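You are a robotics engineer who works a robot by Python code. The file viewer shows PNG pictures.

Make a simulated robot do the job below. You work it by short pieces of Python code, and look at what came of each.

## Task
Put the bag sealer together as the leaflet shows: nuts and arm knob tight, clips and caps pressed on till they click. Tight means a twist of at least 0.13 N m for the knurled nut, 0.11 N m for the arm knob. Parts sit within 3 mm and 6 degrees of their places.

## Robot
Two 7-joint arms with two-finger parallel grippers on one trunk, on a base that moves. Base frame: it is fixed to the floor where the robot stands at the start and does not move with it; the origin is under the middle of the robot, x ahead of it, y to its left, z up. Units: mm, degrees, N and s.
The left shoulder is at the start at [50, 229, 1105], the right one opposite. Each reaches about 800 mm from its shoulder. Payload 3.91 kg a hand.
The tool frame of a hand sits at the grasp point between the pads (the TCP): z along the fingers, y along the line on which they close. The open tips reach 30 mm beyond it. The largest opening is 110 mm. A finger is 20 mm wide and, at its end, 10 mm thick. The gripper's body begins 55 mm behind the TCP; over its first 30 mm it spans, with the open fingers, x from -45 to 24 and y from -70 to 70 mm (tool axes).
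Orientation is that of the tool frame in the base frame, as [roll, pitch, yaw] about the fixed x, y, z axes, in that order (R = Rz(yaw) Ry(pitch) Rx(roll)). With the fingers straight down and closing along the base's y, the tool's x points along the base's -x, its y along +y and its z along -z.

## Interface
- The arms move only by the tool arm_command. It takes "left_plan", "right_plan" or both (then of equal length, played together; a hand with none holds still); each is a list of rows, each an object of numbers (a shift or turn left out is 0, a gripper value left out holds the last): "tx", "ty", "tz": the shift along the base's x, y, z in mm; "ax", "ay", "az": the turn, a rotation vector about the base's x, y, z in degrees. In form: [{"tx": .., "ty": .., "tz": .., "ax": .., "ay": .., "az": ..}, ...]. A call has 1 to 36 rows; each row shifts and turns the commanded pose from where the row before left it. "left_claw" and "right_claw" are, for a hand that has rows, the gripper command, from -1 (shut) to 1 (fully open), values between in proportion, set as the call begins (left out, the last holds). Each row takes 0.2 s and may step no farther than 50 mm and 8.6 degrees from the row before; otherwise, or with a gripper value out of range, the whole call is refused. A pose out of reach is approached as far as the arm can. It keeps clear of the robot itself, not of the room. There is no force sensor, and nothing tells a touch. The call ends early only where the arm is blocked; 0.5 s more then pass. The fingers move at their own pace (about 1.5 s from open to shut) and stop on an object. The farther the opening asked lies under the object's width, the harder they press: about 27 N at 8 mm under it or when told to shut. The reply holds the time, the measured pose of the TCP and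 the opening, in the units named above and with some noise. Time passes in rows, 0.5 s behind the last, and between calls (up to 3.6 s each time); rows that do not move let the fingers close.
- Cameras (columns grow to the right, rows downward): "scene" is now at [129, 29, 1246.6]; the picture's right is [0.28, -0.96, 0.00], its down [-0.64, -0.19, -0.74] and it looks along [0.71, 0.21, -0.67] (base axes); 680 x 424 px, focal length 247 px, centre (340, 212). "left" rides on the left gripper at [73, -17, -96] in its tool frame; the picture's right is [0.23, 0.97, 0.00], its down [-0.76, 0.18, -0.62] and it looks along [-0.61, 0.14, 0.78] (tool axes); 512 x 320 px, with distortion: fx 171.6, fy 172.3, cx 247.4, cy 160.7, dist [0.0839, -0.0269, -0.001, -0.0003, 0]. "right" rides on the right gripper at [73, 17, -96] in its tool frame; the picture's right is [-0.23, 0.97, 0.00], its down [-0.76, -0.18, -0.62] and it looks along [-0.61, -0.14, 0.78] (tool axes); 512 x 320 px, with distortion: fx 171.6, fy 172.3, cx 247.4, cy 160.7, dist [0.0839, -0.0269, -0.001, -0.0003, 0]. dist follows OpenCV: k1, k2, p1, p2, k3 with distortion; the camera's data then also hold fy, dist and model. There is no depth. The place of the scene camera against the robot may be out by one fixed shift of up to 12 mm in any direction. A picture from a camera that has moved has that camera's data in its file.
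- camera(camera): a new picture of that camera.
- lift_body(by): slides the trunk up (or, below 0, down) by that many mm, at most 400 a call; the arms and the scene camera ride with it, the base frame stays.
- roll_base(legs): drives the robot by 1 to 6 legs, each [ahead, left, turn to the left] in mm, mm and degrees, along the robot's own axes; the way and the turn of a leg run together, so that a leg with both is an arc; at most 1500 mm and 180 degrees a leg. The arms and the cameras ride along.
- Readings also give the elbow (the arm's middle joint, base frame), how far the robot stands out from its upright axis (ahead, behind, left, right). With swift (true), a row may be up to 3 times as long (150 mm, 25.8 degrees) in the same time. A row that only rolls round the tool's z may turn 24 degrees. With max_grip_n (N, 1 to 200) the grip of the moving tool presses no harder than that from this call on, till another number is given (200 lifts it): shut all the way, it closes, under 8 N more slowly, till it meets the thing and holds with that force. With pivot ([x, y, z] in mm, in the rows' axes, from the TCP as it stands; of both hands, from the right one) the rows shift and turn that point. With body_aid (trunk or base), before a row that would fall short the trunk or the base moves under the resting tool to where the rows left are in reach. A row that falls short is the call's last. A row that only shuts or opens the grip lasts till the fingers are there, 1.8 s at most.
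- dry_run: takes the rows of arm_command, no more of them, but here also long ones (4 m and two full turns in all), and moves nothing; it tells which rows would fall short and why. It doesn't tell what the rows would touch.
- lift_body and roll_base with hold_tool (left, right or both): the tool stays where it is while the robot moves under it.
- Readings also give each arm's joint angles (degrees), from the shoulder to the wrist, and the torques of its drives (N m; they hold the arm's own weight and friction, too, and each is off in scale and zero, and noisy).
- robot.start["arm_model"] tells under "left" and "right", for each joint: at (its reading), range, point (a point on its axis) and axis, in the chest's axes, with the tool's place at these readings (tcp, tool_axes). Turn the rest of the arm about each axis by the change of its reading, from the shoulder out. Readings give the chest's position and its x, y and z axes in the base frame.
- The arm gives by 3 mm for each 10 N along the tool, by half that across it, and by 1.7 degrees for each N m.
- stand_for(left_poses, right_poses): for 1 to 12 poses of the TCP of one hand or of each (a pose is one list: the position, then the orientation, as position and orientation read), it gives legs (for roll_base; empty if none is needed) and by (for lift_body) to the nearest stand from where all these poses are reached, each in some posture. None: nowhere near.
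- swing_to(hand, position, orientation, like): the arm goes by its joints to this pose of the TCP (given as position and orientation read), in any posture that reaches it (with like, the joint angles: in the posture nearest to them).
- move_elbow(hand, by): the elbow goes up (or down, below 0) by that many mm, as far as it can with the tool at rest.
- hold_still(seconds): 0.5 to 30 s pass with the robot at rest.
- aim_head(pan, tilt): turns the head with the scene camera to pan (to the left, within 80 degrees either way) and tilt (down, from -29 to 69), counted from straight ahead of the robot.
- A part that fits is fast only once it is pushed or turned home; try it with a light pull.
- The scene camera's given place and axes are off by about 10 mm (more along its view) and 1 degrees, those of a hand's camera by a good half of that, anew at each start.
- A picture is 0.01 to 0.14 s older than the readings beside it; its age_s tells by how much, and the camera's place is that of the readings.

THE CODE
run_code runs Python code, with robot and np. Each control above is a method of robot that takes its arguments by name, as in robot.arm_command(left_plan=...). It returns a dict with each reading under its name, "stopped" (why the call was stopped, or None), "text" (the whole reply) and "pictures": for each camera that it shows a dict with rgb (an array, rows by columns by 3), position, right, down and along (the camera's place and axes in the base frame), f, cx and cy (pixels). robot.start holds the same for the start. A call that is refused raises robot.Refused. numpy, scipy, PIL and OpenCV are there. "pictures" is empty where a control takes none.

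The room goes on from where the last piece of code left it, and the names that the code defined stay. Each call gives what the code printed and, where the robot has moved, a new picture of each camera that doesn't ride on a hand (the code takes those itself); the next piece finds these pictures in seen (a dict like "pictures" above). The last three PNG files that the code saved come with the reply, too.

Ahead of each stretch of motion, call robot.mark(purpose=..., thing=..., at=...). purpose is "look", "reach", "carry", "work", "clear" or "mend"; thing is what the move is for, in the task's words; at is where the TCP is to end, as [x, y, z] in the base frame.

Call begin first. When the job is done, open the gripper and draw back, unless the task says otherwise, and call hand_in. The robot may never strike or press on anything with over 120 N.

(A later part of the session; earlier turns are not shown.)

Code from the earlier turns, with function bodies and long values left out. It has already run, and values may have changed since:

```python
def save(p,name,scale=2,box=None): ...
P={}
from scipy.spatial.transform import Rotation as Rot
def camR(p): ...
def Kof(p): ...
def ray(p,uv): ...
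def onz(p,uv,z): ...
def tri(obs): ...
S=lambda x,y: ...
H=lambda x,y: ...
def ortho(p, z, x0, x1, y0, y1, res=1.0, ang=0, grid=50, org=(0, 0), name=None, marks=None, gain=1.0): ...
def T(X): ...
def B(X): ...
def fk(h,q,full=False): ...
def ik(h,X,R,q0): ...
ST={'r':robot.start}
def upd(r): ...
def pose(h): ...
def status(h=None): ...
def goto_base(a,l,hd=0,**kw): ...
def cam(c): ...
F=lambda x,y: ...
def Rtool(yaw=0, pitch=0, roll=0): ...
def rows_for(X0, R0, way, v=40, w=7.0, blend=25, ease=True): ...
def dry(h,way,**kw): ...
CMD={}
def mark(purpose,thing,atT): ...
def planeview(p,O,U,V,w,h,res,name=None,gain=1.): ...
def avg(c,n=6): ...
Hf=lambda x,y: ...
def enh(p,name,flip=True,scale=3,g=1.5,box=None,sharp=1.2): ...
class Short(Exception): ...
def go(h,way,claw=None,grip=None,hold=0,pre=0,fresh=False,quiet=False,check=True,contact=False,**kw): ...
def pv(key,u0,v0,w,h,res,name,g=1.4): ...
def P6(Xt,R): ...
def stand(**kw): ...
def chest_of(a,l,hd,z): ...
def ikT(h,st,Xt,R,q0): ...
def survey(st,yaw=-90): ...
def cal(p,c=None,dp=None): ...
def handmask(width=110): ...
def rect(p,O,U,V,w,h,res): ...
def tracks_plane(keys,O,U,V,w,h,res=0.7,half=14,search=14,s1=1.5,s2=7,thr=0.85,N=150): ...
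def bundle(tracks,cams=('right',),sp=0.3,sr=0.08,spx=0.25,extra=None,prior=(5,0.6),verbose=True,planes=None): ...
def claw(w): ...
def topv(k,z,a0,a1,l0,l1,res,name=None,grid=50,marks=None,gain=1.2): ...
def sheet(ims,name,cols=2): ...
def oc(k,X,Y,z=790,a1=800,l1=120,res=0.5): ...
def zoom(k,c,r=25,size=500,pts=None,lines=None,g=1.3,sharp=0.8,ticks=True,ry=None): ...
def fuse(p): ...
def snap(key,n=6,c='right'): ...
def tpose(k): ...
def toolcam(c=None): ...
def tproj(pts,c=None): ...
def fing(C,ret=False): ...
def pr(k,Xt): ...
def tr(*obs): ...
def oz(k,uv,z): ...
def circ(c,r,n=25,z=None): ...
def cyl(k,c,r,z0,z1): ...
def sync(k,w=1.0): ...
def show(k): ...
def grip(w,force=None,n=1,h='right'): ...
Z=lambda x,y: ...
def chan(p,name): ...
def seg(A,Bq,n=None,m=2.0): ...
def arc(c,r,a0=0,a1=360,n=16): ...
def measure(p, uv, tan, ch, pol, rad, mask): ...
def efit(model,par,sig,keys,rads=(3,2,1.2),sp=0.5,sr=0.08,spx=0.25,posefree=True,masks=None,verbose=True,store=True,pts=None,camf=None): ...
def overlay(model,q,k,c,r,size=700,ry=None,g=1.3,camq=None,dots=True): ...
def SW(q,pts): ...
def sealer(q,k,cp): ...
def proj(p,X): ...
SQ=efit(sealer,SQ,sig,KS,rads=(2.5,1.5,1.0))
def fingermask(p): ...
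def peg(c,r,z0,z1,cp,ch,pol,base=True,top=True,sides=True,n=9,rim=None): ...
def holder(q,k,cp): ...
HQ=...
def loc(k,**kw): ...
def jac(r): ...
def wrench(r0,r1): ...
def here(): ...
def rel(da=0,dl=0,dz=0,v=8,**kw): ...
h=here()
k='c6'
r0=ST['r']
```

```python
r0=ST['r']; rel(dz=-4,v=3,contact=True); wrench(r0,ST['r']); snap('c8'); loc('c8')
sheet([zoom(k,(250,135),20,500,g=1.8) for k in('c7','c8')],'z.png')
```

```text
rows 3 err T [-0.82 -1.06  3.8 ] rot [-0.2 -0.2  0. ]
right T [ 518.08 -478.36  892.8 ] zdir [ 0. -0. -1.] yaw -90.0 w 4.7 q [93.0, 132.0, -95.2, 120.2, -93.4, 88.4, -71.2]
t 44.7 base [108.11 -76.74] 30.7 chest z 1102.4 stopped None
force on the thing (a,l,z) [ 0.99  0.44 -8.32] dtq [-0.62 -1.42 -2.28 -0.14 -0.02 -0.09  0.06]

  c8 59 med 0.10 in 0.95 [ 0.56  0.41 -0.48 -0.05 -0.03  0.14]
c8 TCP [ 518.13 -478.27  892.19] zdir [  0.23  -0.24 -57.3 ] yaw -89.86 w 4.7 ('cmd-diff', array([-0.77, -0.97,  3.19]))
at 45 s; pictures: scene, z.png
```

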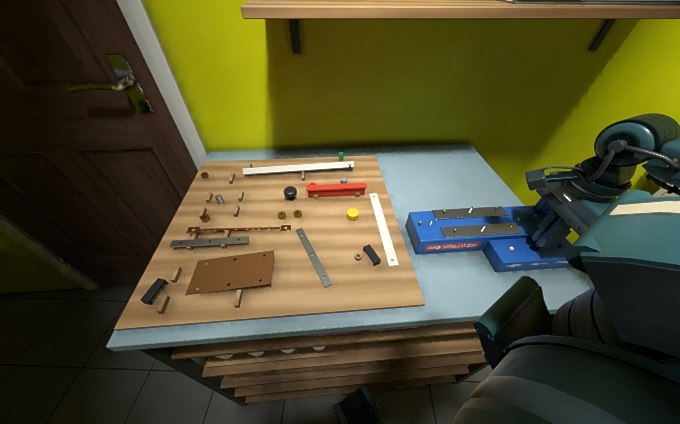

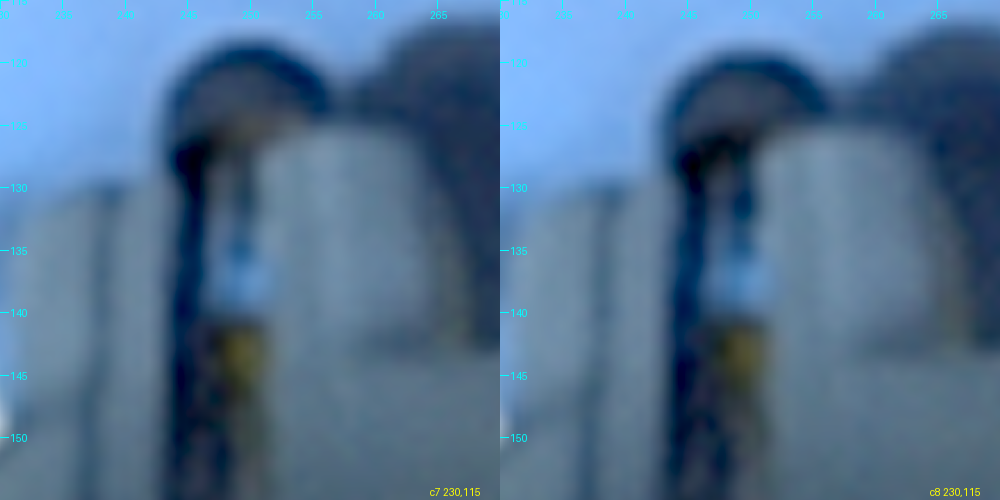

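```python
mark('clear','fuse',[560,-420,945])
h=here()
go('right',[(B(h+[0,0,3]),None)],claw=claw(40),v=3,hold=1,quiet=True)
go('right',[(B(h+[0,0,36]),None,20),(B([555,-425,945]),Rtool(-55))],blend=15,hold=1); snap('d1'); loc('d1')
enh(P['d1'],'r.png',False,4.5,g=1.3,box=(100,0,430,210))
```

```text
rows 10 err T [-0.32 -1.43  1.2 ] rot [-0.36 -0.01 -0.  ]
right T [ 554.68 -426.43  946.2 ] zdir [ 0.   -0.01 -1.  ] yaw -55.0 w 39.8 q [93.6, 120.9, -86.3, 120.7, -88.4, 97.0, -94.5]
t 47.9 base [108.11 -76.74] 30.7 chest z 1107.5 stopped None

  d1 90 med 0.11 in 0.94 [ 0.32  0.35 -1.09  0.06  0.01  0.11]
d1 TCP [ 555.25 -425.86  944.25] zdir [  0.02  -0.27 -57.3 ] yaw -54.95 w 39.8 ('cmd-diff', array([ 0.25, -0.86, -0.75]))
at 48 s; pictures: scene, r.png
```

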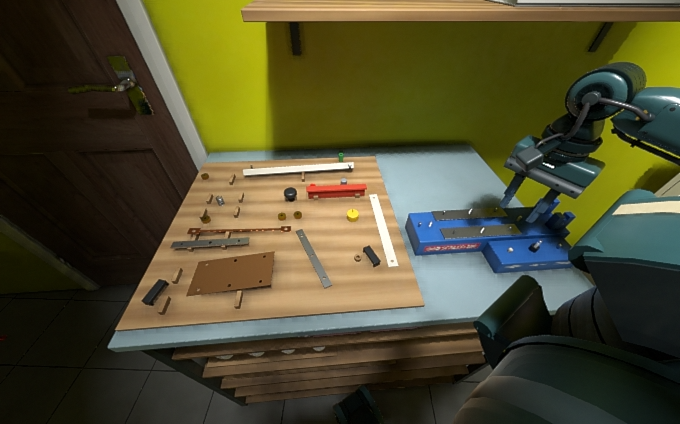

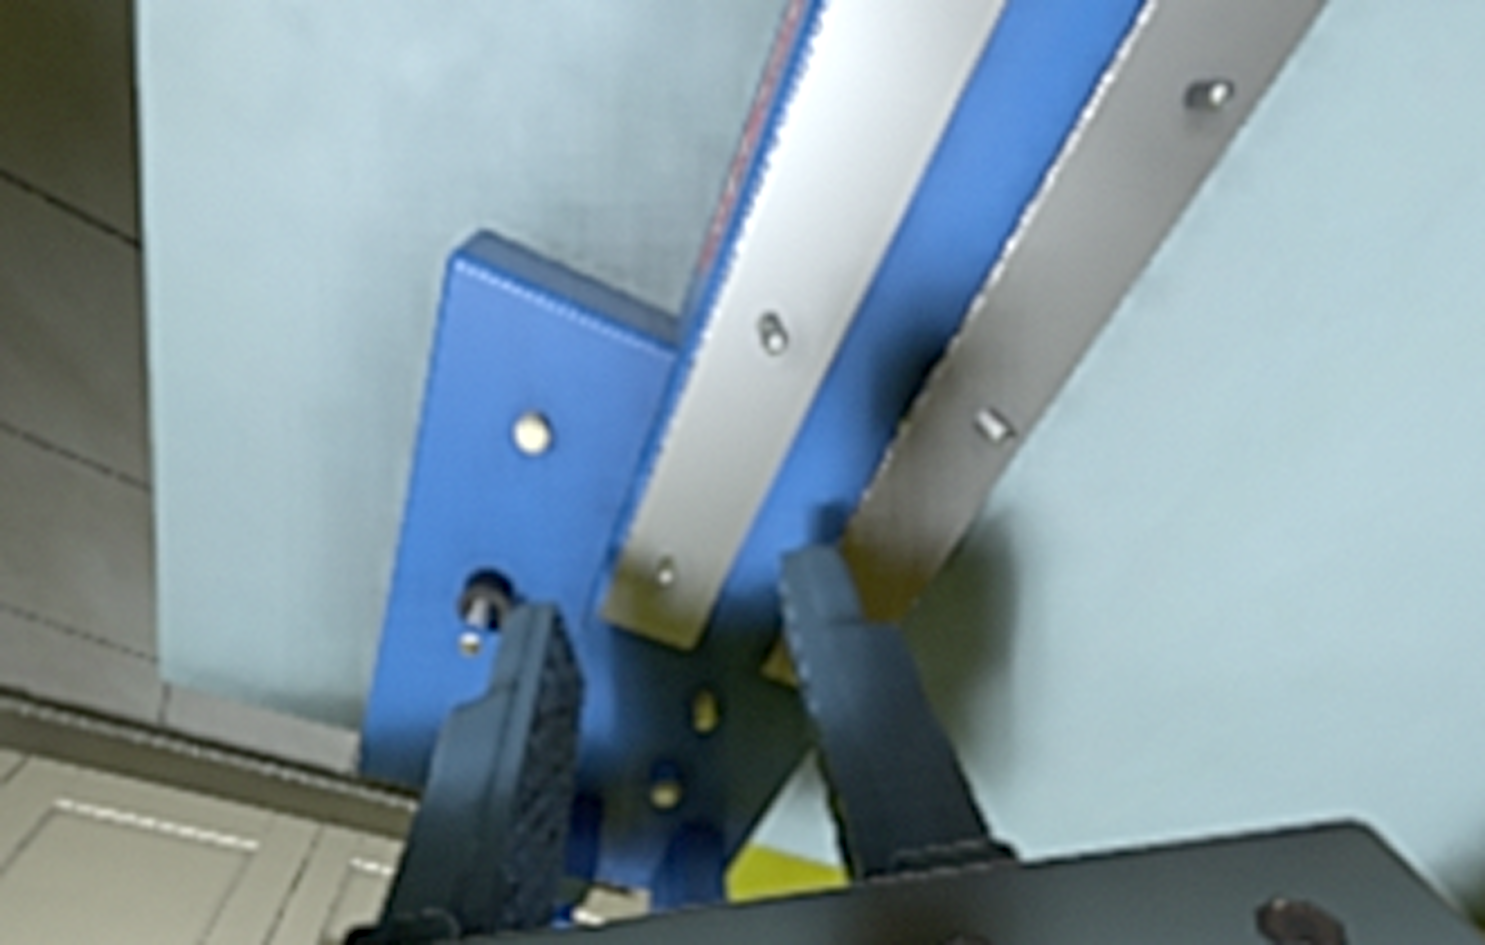

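```python
mark('reach','white strip',[602.5,-193.3,840])
go('right',[(B([595,-225,935]),Rtool(-8)),(B([602.5,-193.3,868]),Rtool(1.4),25)],blend=40,hold=1,w=8); snap('d2'); show('d2')
def plate(c,yaw,L0,L1,W,holes,rh,ch,pol,n=20,slope=0,skip=()):
    # flat part seen from above: centre c, long axis at yaw (0 = along a), from L0 to L1; pol +1 = part higher in ch
    u=np.array([np.cos(np.radians(yaw)),np.sin(np.radians(yaw)),np.tan(np.radians(slope))]); u/=np.linalg.norm(u); v=np.array([-np.sin(np.radians(yaw)),np.cos(np.radians(yaw)),0]); c=np.array(c,float); w=W/2
    pt=lambda x,y:c+x*u+y*v
    E=[(seg(pt(L0,-w),pt(L1,-w),n),ch,pol),(seg(pt(L1,-w),pt(L1,w),5),ch,pol),(seg(pt(L1,w),pt(L0,w),n),ch,pol),(seg(pt(L0,w),pt(L0,-w),5),ch,pol)]
    E=[e for i,e in enumerate(E) if i not in skip]
    for hx,hy in holes:
        t=np.linspace(0,2*np.pi,10,endpoint=False)[:,None]; E.append(((pt(hx,hy)+rh*(np.cos(t)*u+np.sin(t)*v),-np.sin(t)*u+np.cos(t)*v),ch,-pol))
    return E
def mica(q,k,cp): return plate([q['a'],q['l'],q['z']],q['yaw'],-q['L'],q['L'],q['W'],[(-q['s'],0),(q['s'],0)],q['rh'],'b',1,n=30)
MQ=efit(mica,dict(a=629.6,l=-192.8,z=811,yaw=1.4,L=112,W=22,s=99.4,rh=3),dict(a=3,l=3,z=3,yaw=1,L=3,W=2,s=2,rh=1),['a0','a1','a2','c1','d2'],rads=(3,2,1))
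sheet([overlay(mica,MQ,'d2',(250,100),100,750),overlay(mica,MQ,'a2',(340,140),115,750)],'z.png'); show('d2')
```

```text
rows 12 err T [-1.33 -1.26  0.6 ] rot [-0.3  -0.21 -0.2 ]
right T [ 601.17 -194.56  868.6 ] zdir [ 0.   -0.01 -1.  ] yaw 1.2 w 39.8 q [82.4, 79.5, -91.0, 120.2, -95.7, 83.6, -109.6]
t 50.4 base [108.11 -76.74] 30.7 chest z 1104.6 stopped None
d2 TCP [ 600.61 -194.13  868.24] zdir [  0.19  -0.31 -57.3 ] yaw 1.21 w 39.8 ('cmd-diff', array([-1.89, -0.83,  0.24]))
a=630.73(0.45) l=-193.72(0.38) z=810.15(0.66) yaw=1.20(0.06) L=113.66(0.32) W=20.85(0.09) s=100.57(0.28) rh=3.17(0.06)
  a0 87 med 0.09 in 0.98 [ 0.02  0.14 -0.28  0.04  0.07  0.05]
  a1 31 med 0.08 in 1.00 [ 0.15 -0.07 -0.01 -0.   -0.    0.01]
  a2 74 med 0.08 in 0.99 [-0.02 -0.04 -0.24  0.01  0.05  0.  ]
  c1 53 med 0.10 in 1.00 [ 0.1  -0.67  0.66 -0.08 -0.01 -0.06]
  d2 5 med 0.26 in 0.60 [-0.29  0.64 -0.11  0.04  0.02  0.03]
d2 TCP [ 600.59 -193.31  868.1 ] zdir [  0.18  -0.26 -57.3 ] yaw 1.24 w 39.8 ('cmd-diff', array([-1.91, -0.01,  0.1 ]))
at 50 s; pictures: scene, z.png
```

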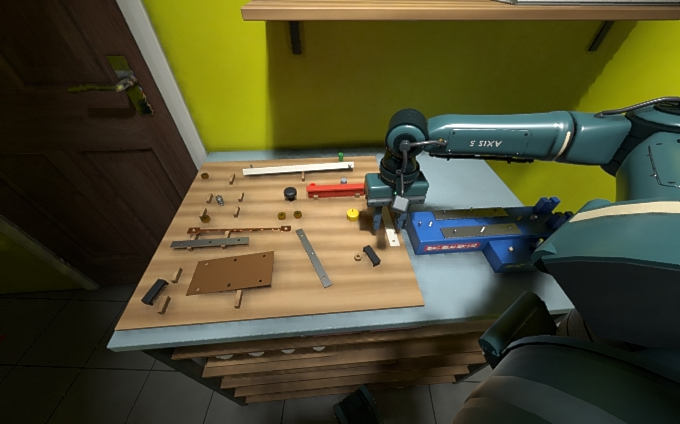

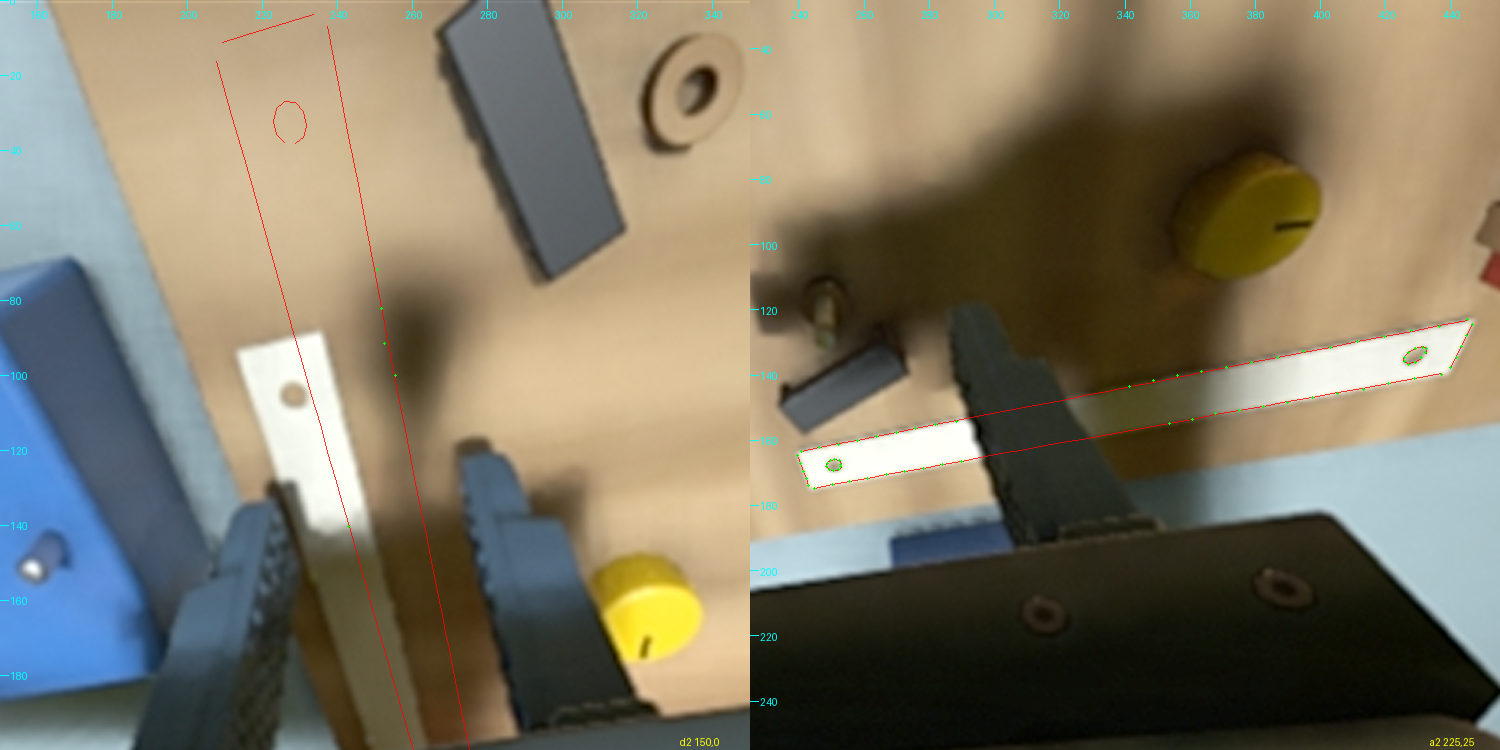

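```python
snap('d3'); p=avg('scene',4); P['s6']=p
enh(P['d3'],'r.png',False,3,g=1.2)
sheet([zoom(k,(300,235),150,1200,ry=100,g=1.2) for k in('s5','s6')],'z.png',1)
print(oz('d2',(228,105),810.5),oz('d3',(228,105),810.5), np.abs(P['d3']['rgb'].astype(float)-P['d2']['rgb']).mean())
```

```text
[ 579.51 -209.61  810.5 ] [ 579.58 -210.51  810.5 ] 0.3625284830729167
at 50 s; pictures: r.png, z.png
```

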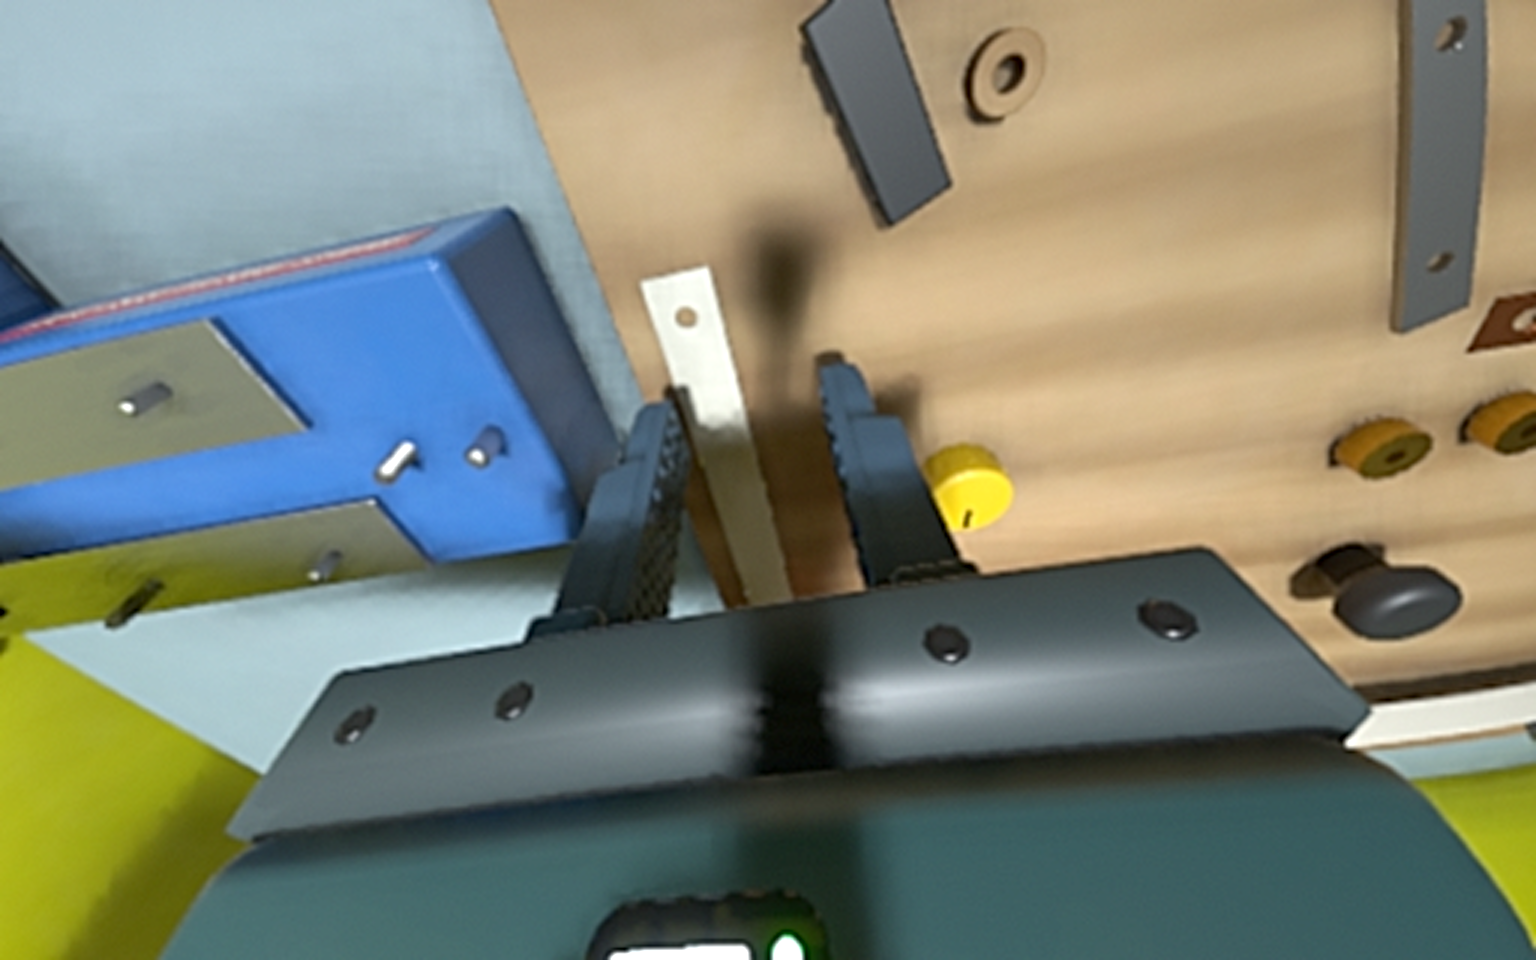

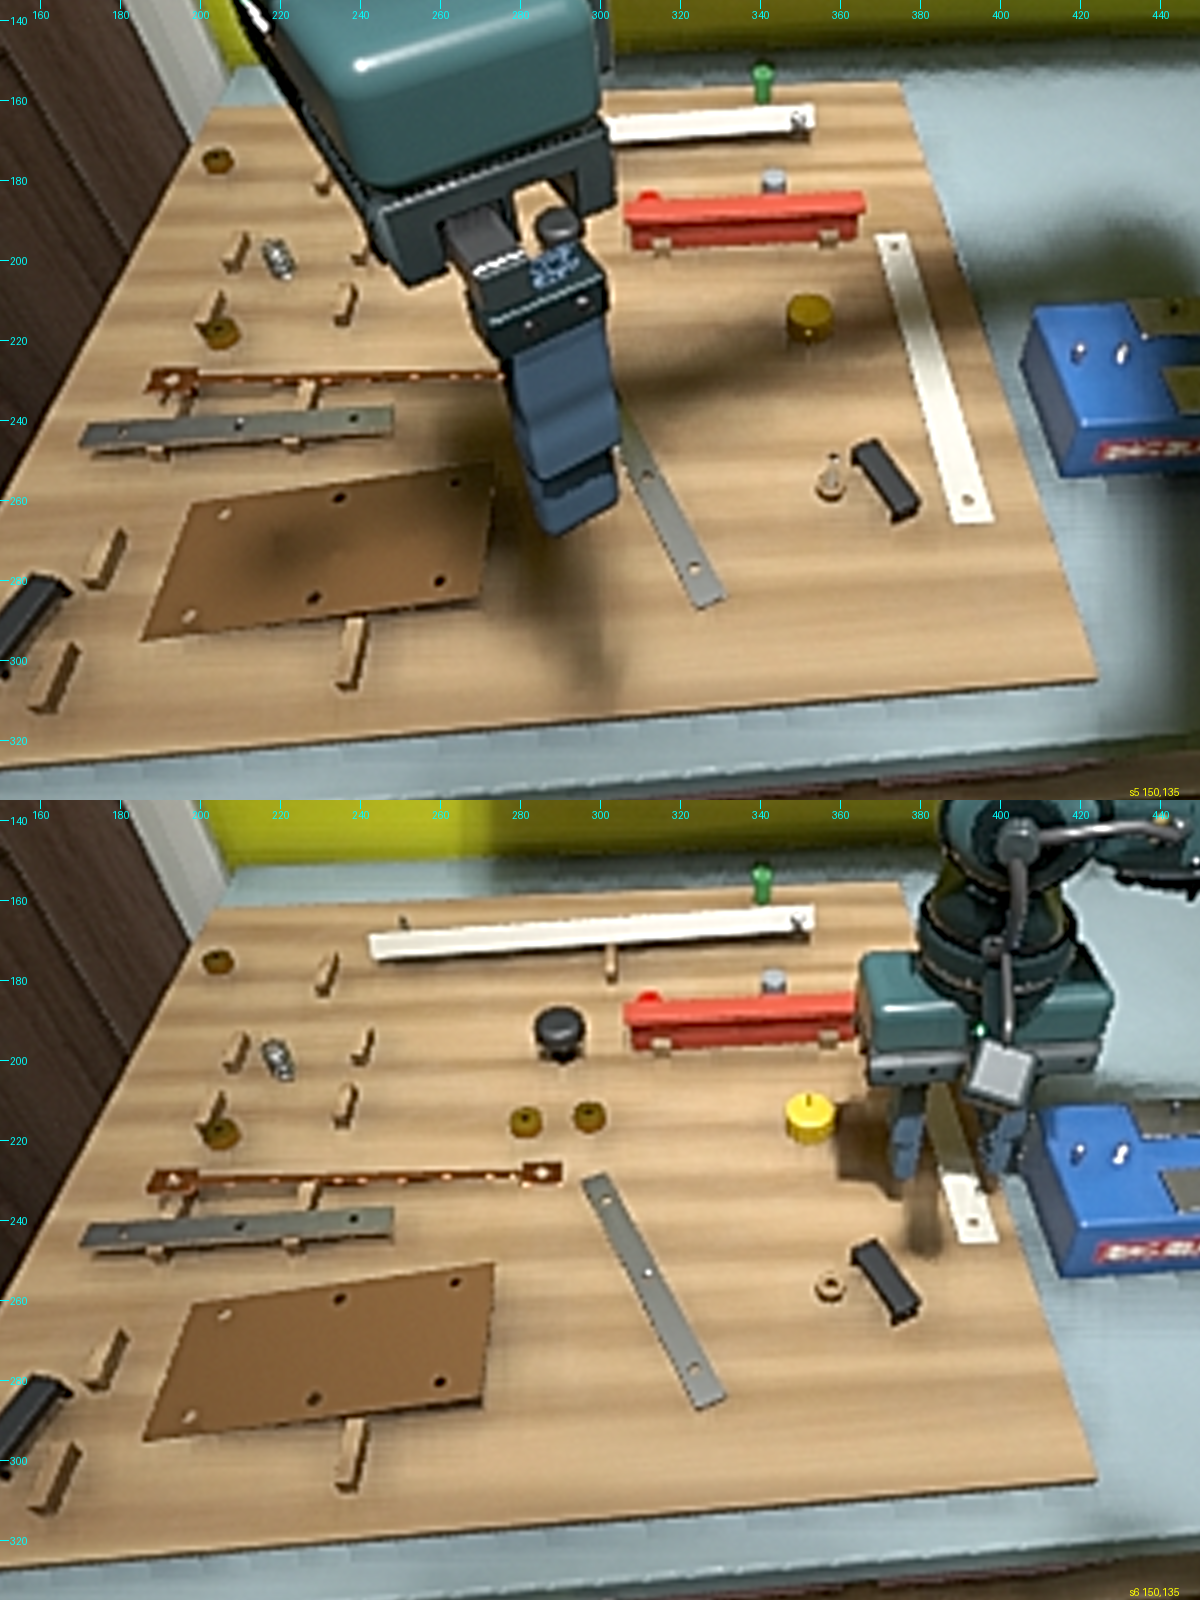

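```python
SQ['y1']=133.5
SQ=efit(sealer,SQ,dict(a=5,l=5,z=5,yaw=1,t=1,xi=2,xo=2,yl=2,w=2,y1=1,zt=4,zc=4,xc=4,yc=4),['b1','c2','c3','c4','c5','d1','d2'],rads=(1.5,1.0))
show('d2')
n=oz('d2',(228,105),810.5); M2=dict(MQ); M2.update(a=n[0]+100.5,l=n[1]+2,z=810.5)
M2=efit(mica,M2,dict(a=5,l=8,yaw=4),['d2'],posefree=False,rads=(6,3,1.5,1))
overlay(mica,M2,'d2',(245,140),70,800).save('z.png')
```

```text
a=586.43(0.26) l=-383.21(0.26) z=856.22(0.49) yaw=0.76(0.04) t=0.15(0.27) xi=11.03(0.05) xo=39.83(0.14) yl=82.49(0.18) w=38.98(0.14) y1=133.47(0.43) zt=-49.08(0.55) zc=-12.76(0.55) xc=-95.65(0.24) yc=-15.40(0.15)
  b1 89 med 0.15 in 0.98 [-0.31 -0.23  1.   -0.08  0.05 -0.13]
  c2 91 med 0.15 in 0.95 [-0.21  0.09  0.03  0.03  0.02  0.02]
  c3 64 med 0.07 in 0.92 [-0.03  0.17 -0.66  0.03  0.03 -0.  ]
  c4 57 med 0.13 in 0.96 [-0.1  -0.13 -0.06  0.06 -0.01 -0.02]
  c5 58 med 0.06 in 0.97 [-0.02  0.18  0.09 -0.03  0.01  0.07]
  d1 90 med 0.13 in 0.94 [ 0.04  0.18 -0.95  0.05  0.03  0.1 ]
  d2 51 med 0.25 in 0.88 [ 0.63 -0.25  0.53 -0.02 -0.06 -0.03]
d2 TCP [ 601.16 -194.71  868.84] zdir [  0.24  -0.35 -57.3 ] yaw 1.18 w 39.8 ('cmd-diff', array([-1.34, -1.41,  0.84]))
a=681.48(0.08) l=-209.61(0.10) yaw=0.82(0.07)
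  d2 47 med 0.13 in 1.00
at 50 s; pictures: z.png
```

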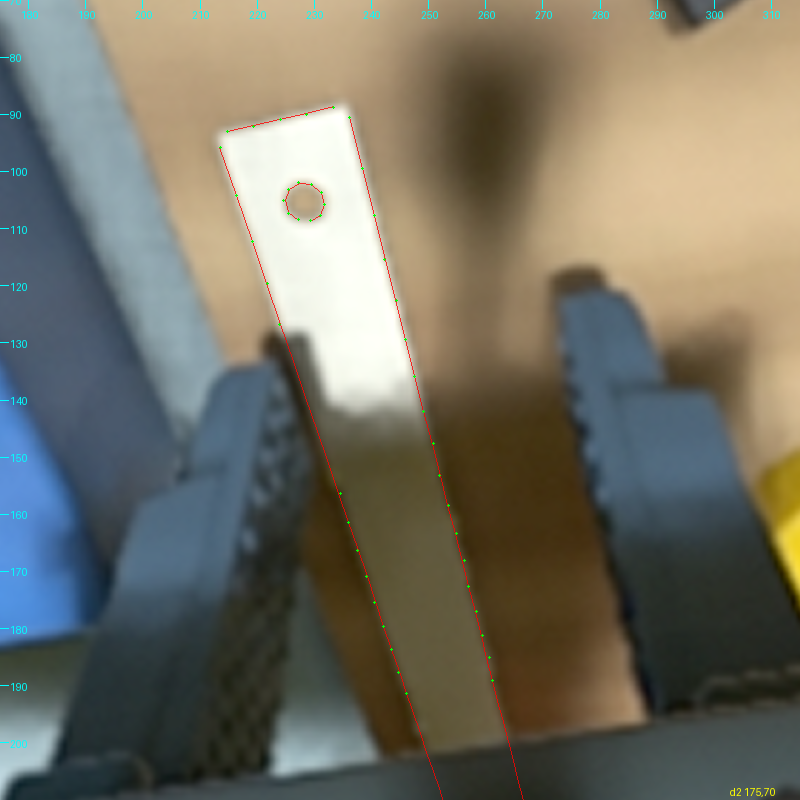

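```python
def syncto(k,w=1.0):
    # position from the picture; the turn is averaged slowly
    X,R=tpose(k); X0,R0=CMD['right']; CMD['right']=(X0+w*(X-X0),Rot.from_matrix([R0,R]).mean([.4,.6]).as_matrix())
syncto('d2')
g=np.array([M2['a']-28.5,M2['l']-0.4])
mark('reach','white strip',[g[0],g[1],840])
go('right',[(B([g[0]-4,g[1],860]),Rtool(0.8)),(B([g[0],g[1],846]),None,10)],claw=claw(33),v=25,blend=8,hold=1); snap('d4'); show('d4')
M3=efit(mica,M2,dict(a=5,l=8,yaw=4),['d4'],posefree=False,rads=(6,3,1.5,1))
def intool(k,Xt): X,R=tpose(k); return (B(Xt)-X)@R
print('centre in tool',intool('d4',[M3['a'],M3['l'],M3['z']]))
overlay(mica,M3,'d4',(245,100),100,800).save('z.png')
overlay(sealer,SQ,'d2',(110,140),110,1100,ry=80).save('z2.png')
```

```text
rows 6 err T [ 0.42  0.55 -0.6 ] rot [0.3 0.  0. ]
right T [ 653.4  -209.46  845.4 ] zdir [-0.    0.01 -1.  ] yaw 0.8 w 33.0 q [79.8, 77.2, -91.2, 107.8, -95.5, 79.9, -119.2]
t 51.7 base [108.11 -76.74] 30.7 chest z 1104.6 stopped None
d4 TCP [ 654.11 -209.71  845.06] zdir [  0.02   0.31 -57.3 ] yaw 0.82 w 33.0 ('cmd-diff', array([ 1.13,  0.3 , -0.94]))
a=682.89(0.07) l=-208.65(0.05) yaw=0.98(0.05)
  d4 53 med 0.16 in 0.83 
centre in tool [-28.77   0.45  34.58]
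at 52 s; pictures: scene, z.png, z2.png
```

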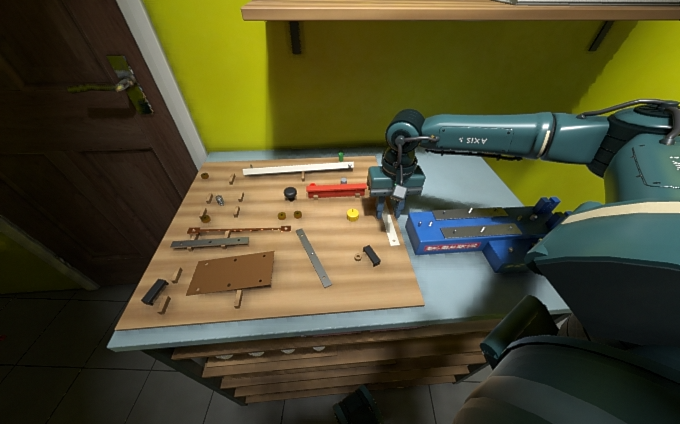

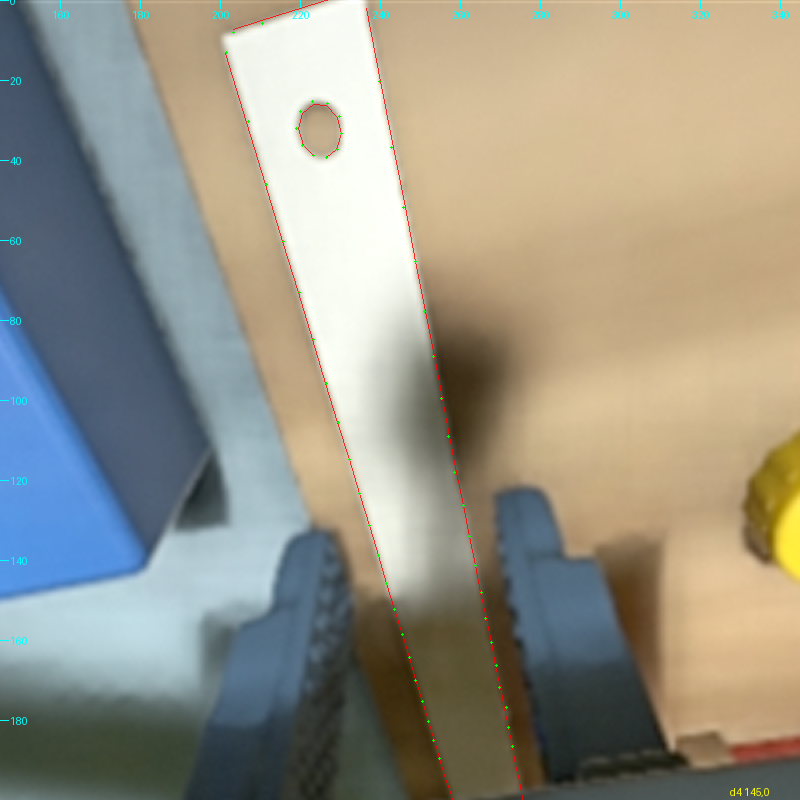

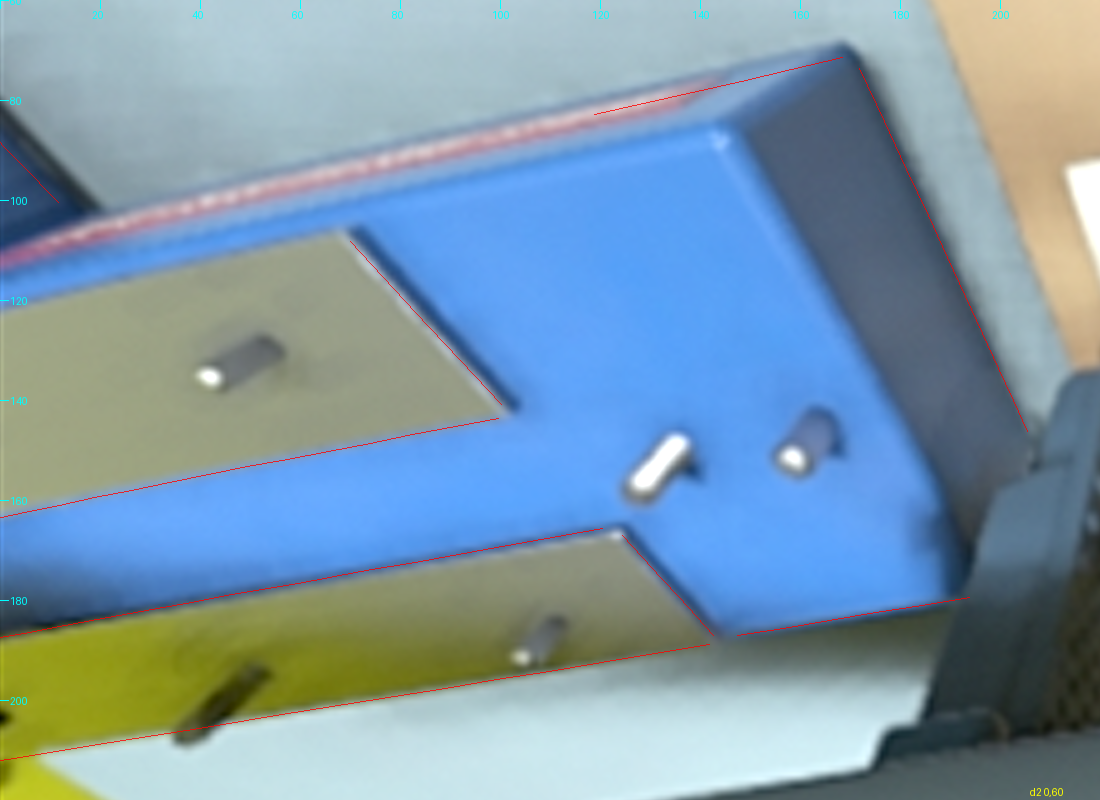

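```python
r0=ST['r']; rel(dl=0.4,dz=-7.0,v=3,contact=True); wrench(r0,ST['r']); snap('d5'); show('d5')
M4=efit(mica,M3,dict(a=5,l=8,yaw=4,z=3),['d5'],posefree=False,rads=(3,1.5,1))
print('centre in tool',intool('d5',[M4['a'],M4['l'],M4['z']]))
zoom('d5',(250,135),40,700,g=1.4).save('z.png')
```

```text
rows 5 err T [0.1  0.94 0.5 ] rot [ 0.3 -0.1 -0.1]
right T [ 653.08 -208.67  839.5 ] zdir [ 0.    0.01 -1.  ] yaw 0.7 w 33.0 q [79.1, 76.9, -91.5, 107.5, -96.0, 78.9, -119.1]
t 52.8 base [108.11 -76.74] 30.7 chest z 1104.6 stopped None
force on the thing (a,l,z) [ 0.2   0.2  -0.64] dtq [-0.17 -0.11 -0.07 -0.15  0.02 -0.05  0.05]
d5 TCP [ 653.33 -208.95  838.77] zdir [  0.07   0.28 -57.3 ] yaw 0.73 w 33.0 ('cmd-diff', array([ 0.34,  0.66, -0.23]))
a=682.29(0.06) l=-208.54(0.07) z=809.52(0.39) yaw=0.91(0.05)
  d5 52 med 0.18 in 0.88 
centre in tool [-28.93  -0.09  29.29]
at 53 s; pictures: scene, z.png
```

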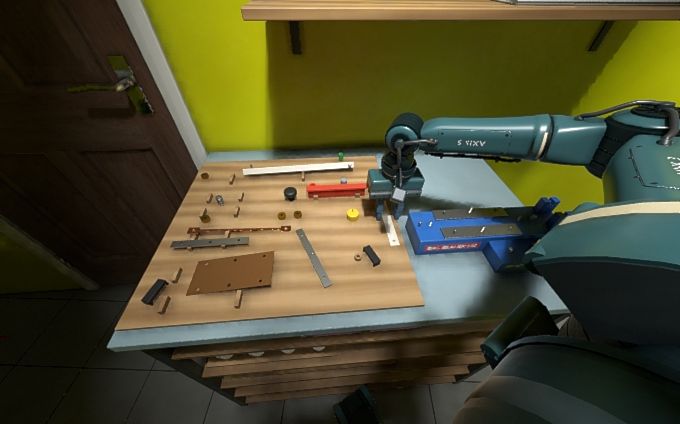

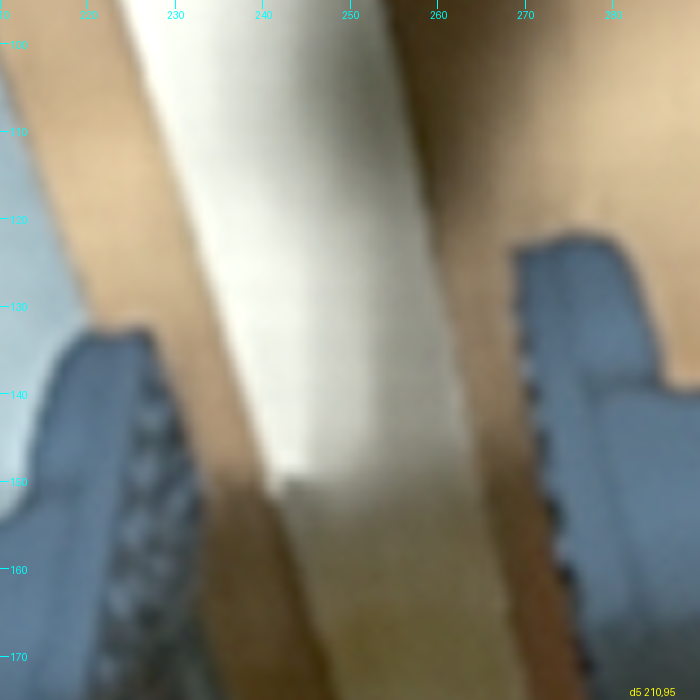

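```python
r1=ST['r']; rel(dz=-1.5,v=3,contact=True); wrench(r0,ST['r']); wrench(r1,ST['r']); snap('d6'); show('d6')
M4=efit(mica,M4,dict(a=5,l=8,yaw=4,z=3),['d6'],posefree=False,rads=(3,1.5,1))
print('centre in tool',intool('d6',[M4['a'],M4['l'],M4['z']]))
```

```text
rows 1 err T [ 0.35 -0.25  2.  ] rot [ 0.2 -0.1 -0.1]
right T [ 653.34 -209.86  839.5 ] zdir [ 0.  0. -1.] yaw 0.7 w 33.0 q [83.2, 76.8, -96.3, 107.4, -95.5, 77.8, -118.9]
t 53.4 base [108.11 -76.74] 30.7 chest z 1105.0 stopped None
force on the thing (a,l,z) [-0.58 -0.13 -1.65] dtq [-0.84 -1.03 -0.38 -0.18  0.09  0.19  0.01]
force on the thing (a,l,z) [-0.78 -0.33 -1.01] dtq [-0.67 -0.92 -0.31 -0.03  0.07  0.24 -0.04]
d6 TCP [ 653.07 -208.91  838.33] zdir [  0.08   0.26 -57.3 ] yaw 0.75 w 33.0 ('cmd-diff', array([0.09, 0.69, 0.83]))
a=681.74(0.05) l=-208.59(0.07) z=810.62(0.38) yaw=0.97(0.05)
  d6 51 med 0.15 in 0.92 
centre in tool [-28.63  -0.18  27.75]
at 53 s; pictures: scene
```

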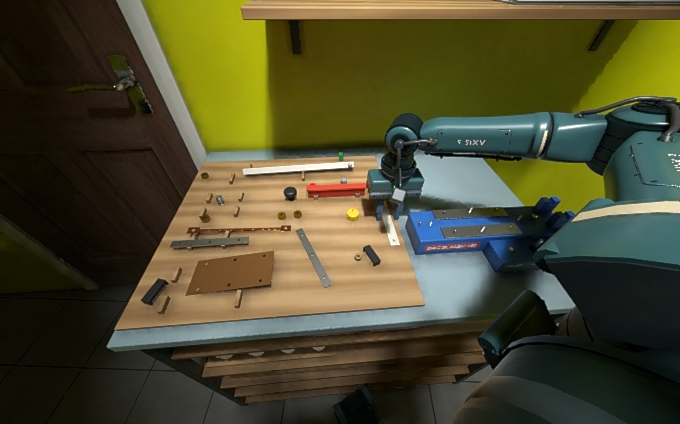

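```python
r1=ST['r']; rel(dz=-0.8,v=3,contact=True); wrench(r1,ST['r']); snap('d7'); show('d7')
M4=efit(mica,M4,dict(a=5,l=8,yaw=4,z=3),['d7'],posefree=False,rads=(3,1.5,1))
print('centre in tool',intool('d7',[M4['a'],M4['l'],M4['z']]))
grip(0,16); snap('d8')
M5=efit(mica,M4,dict(a=5,l=8,yaw=4,z=3),['d8'],posefree=False,rads=(3,1.5,1))
print('centre in tool',intool('d8',[M5['a'],M5['l'],M5['z']]))
overlay(mica,M5,'d8',(245,100),100,800).save('z.png')
```

```text
rows 1 err T [ 0.35 -0.25  2.8 ] rot [ 0.2 -0.1  0. ]
right T [ 653.34 -209.86  839.5 ] zdir [ 0.  0. -1.] yaw 0.8 w 33.0 q [83.2, 76.8, -96.3, 107.4, -95.5, 77.9, -118.9]
t 53.8 base [108.2  -76.78] 30.7 chest z 1105.0 stopped None
force on the thing (a,l,z) [ 0.27  0.52 -0.99] dtq [-0.02  0.   -0.39 -0.05  0.04 -0.14 -0.02]
d7 TCP [ 653.08 -208.88  838.33] zdir [  0.08   0.24 -57.3 ] yaw 0.81 w 33.0 ('cmd-diff', array([0.1 , 0.73, 1.63]))
a=681.76(0.05) l=-208.70(0.07) z=810.48(0.37) yaw=0.94(0.04)
  d7 51 med 0.11 in 0.86 
centre in tool [-28.64  -0.34  27.89]
w 20.6 t 54.8 tq [7.97, 0.26, 7.63, -0.88, 0.14, -0.04, 0.14] None
a=681.71(0.05) l=-208.82(0.11) z=809.77(0.42) yaw=0.66(0.06)
  d8 35 med 0.08 in 0.89 
centre in tool [-28.75  -0.39  28.39]
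at 55 s; pictures: scene, z.png
```

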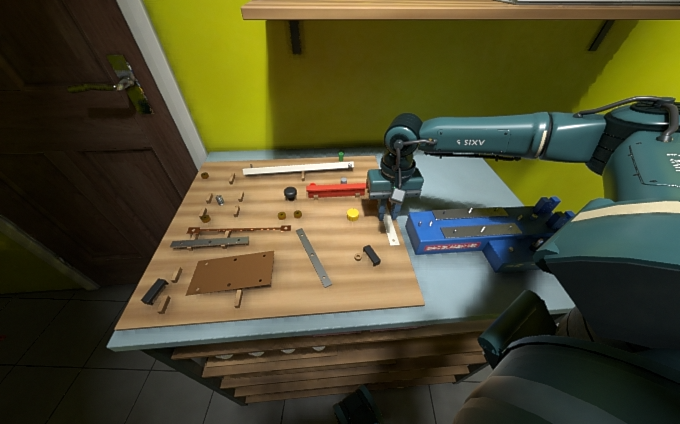

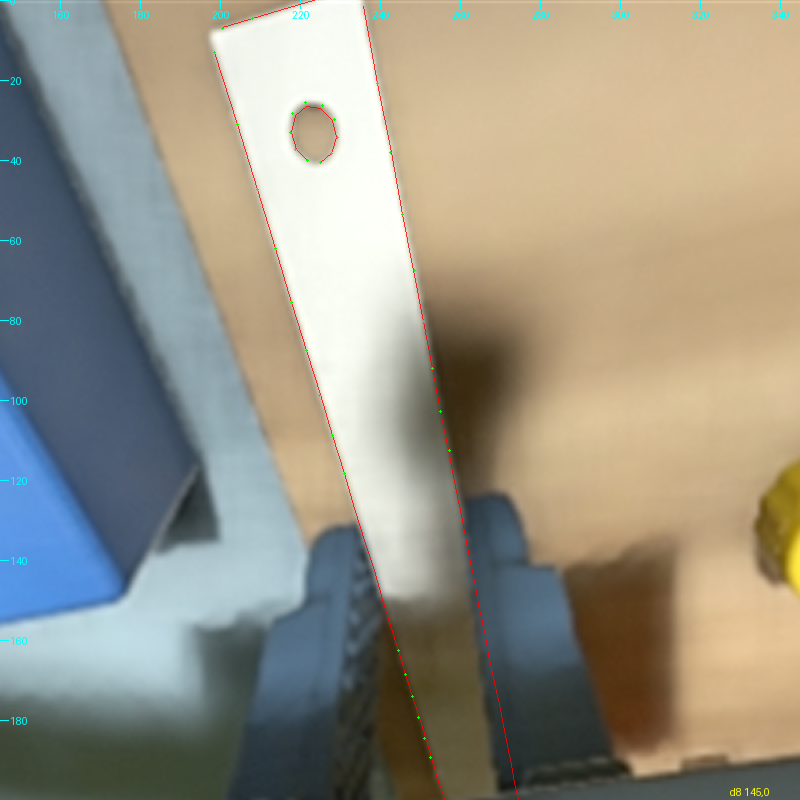

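```python
def HC(k=None):
    q=toolcam(); R=Rtool(0); q['position']=R@q['position']
    for n in('right','down','along'): q[n]=R@q[n]
    return q
def hand2w(k,h):
    X,R=tpose(k) if isinstance(k,str) else k; return T(X+(B(h)@Rtool(0))@R.T)
mark('carry','white strip',[586,-354.5,890])
h=here()
go('right',[(B(h+[0,0,25]),None,12),(B([640,-230,925]),Rtool(-10)),(B([586.1,-354.5,925]),Rtool(-89.25))],blend=25,w=7,hold=1); snap('e1'); loc('e1')
def micah(q,k,cp): return plate([q['a'],q['l'],q['z']],q['yaw'],-q['L'],q['L'],q['W'],[(-q['s'],0)],q['rh'],'r',1,n=40,slope=q['sl'],skip=(1,))
MH=dict(M5); MH.update(a=28.7,l=-0.4,z=-28,yaw=0,sl=0)
MH=efit(micah,MH,dict(a=3,l=2,z=1,yaw=2,sl=1),['e1'],posefree=False,camf=HC,rads=(3,1.5,1))
overlay(micah,MH,'e1',(245,100),100,900,camq=HC()).save('z.png')
```

```text
rows 18 err T [ 0.77 -0.42 -0.5 ] rot [-0.2  -0.    0.05]
right T [ 586.87 -354.92  924.5 ] zdir [ 0. -0. -1.] yaw -89.2 w 20.6 q [90.8, 107.9, -88.4, 121.2, -89.2, 92.2, -47.0]
t 58.5 base [108.11 -76.74] 30.7 chest z 1105.0 stopped None

  e1 38 med 0.19 in 0.82 [-0.13 -0.08 -0.57 -0.04  0.01 -0.1 ]
e1 TCP [ 586.35 -355.14  924.02] zdir [  0.01  -0.22 -57.3 ] yaw -89.26 w 20.6 ('cmd-diff', array([ 0.25, -0.64, -0.98]))
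a=28.88(0.07) l=0.00(0.16) z=-26.80(0.75) yaw=-0.03(0.11) sl=0.32(0.50)
  e1 35 med 0.15 in 0.86
at 59 s; pictures: scene, z.png
```

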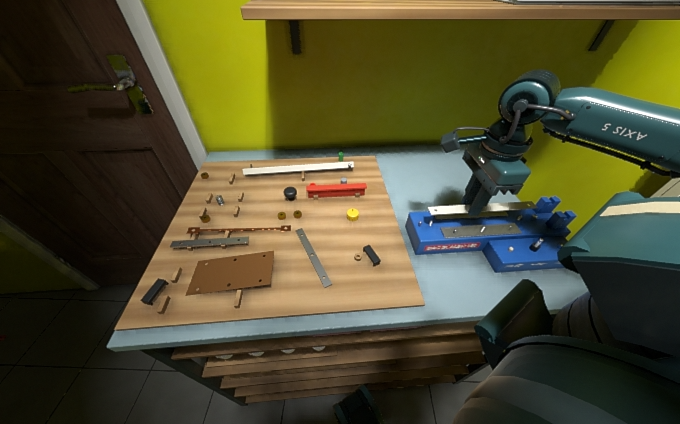

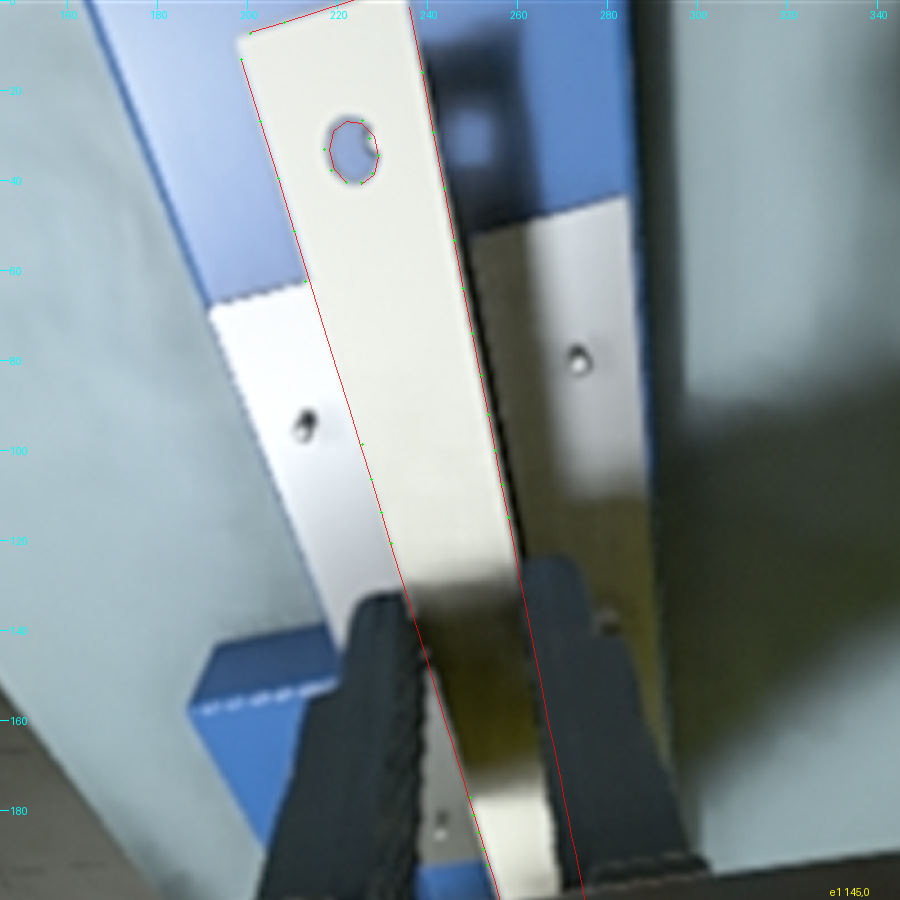

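```python
def Sinv(Xt,q=None):
    q=q or SQ; c,s=np.cos(np.radians(q['yaw'])),np.sin(np.radians(q['yaw'])); d=np.array(Xt,float)-[q['a'],q['l'],q['z']]
    return np.stack([c*d[...,0]+s*d[...,1],-s*d[...,0]+c*d[...,1],d[...,2]],-1)
def pegview(x,y,r,z0,z1,ks,rad=11,size=300):
    c=SW(SQ,[x,y,0]); return [zoom(k,pr(k,c+[0,0,(z0+z1)/2])[0],rad,size,g=1.5,lines=cyl(k,c,r,SQ['z']+z0,SQ['z']+z1),ticks=False) for k in ks]
ims=pegview(0,100.3,2.5,-3,14,['b1','c1','d2','d4','e1'])+pegview(0,-100.3,2.5,-3,14,['c2','c3','c4','c5','d1'])+pegview(0,119,3,-3,9,['c1','d2','d4'])+pegview(0,-133,4.5,-3,9,['c3','c4'])
ims+=pegview(-28,0,2.5,0,14,['b1','c2','d1'])+pegview(28,0,2.5,0,14,['d1','d2'])+pegview(-28,60,2,0,9,['d2','e1'])+pegview(28,-60,2,0,9,['c4','d1'])+pegview(28,60,2,0,9,['d2'])
sheet(ims,'z.png',5)
```

```text
at 59 s; pictures: z.png
```

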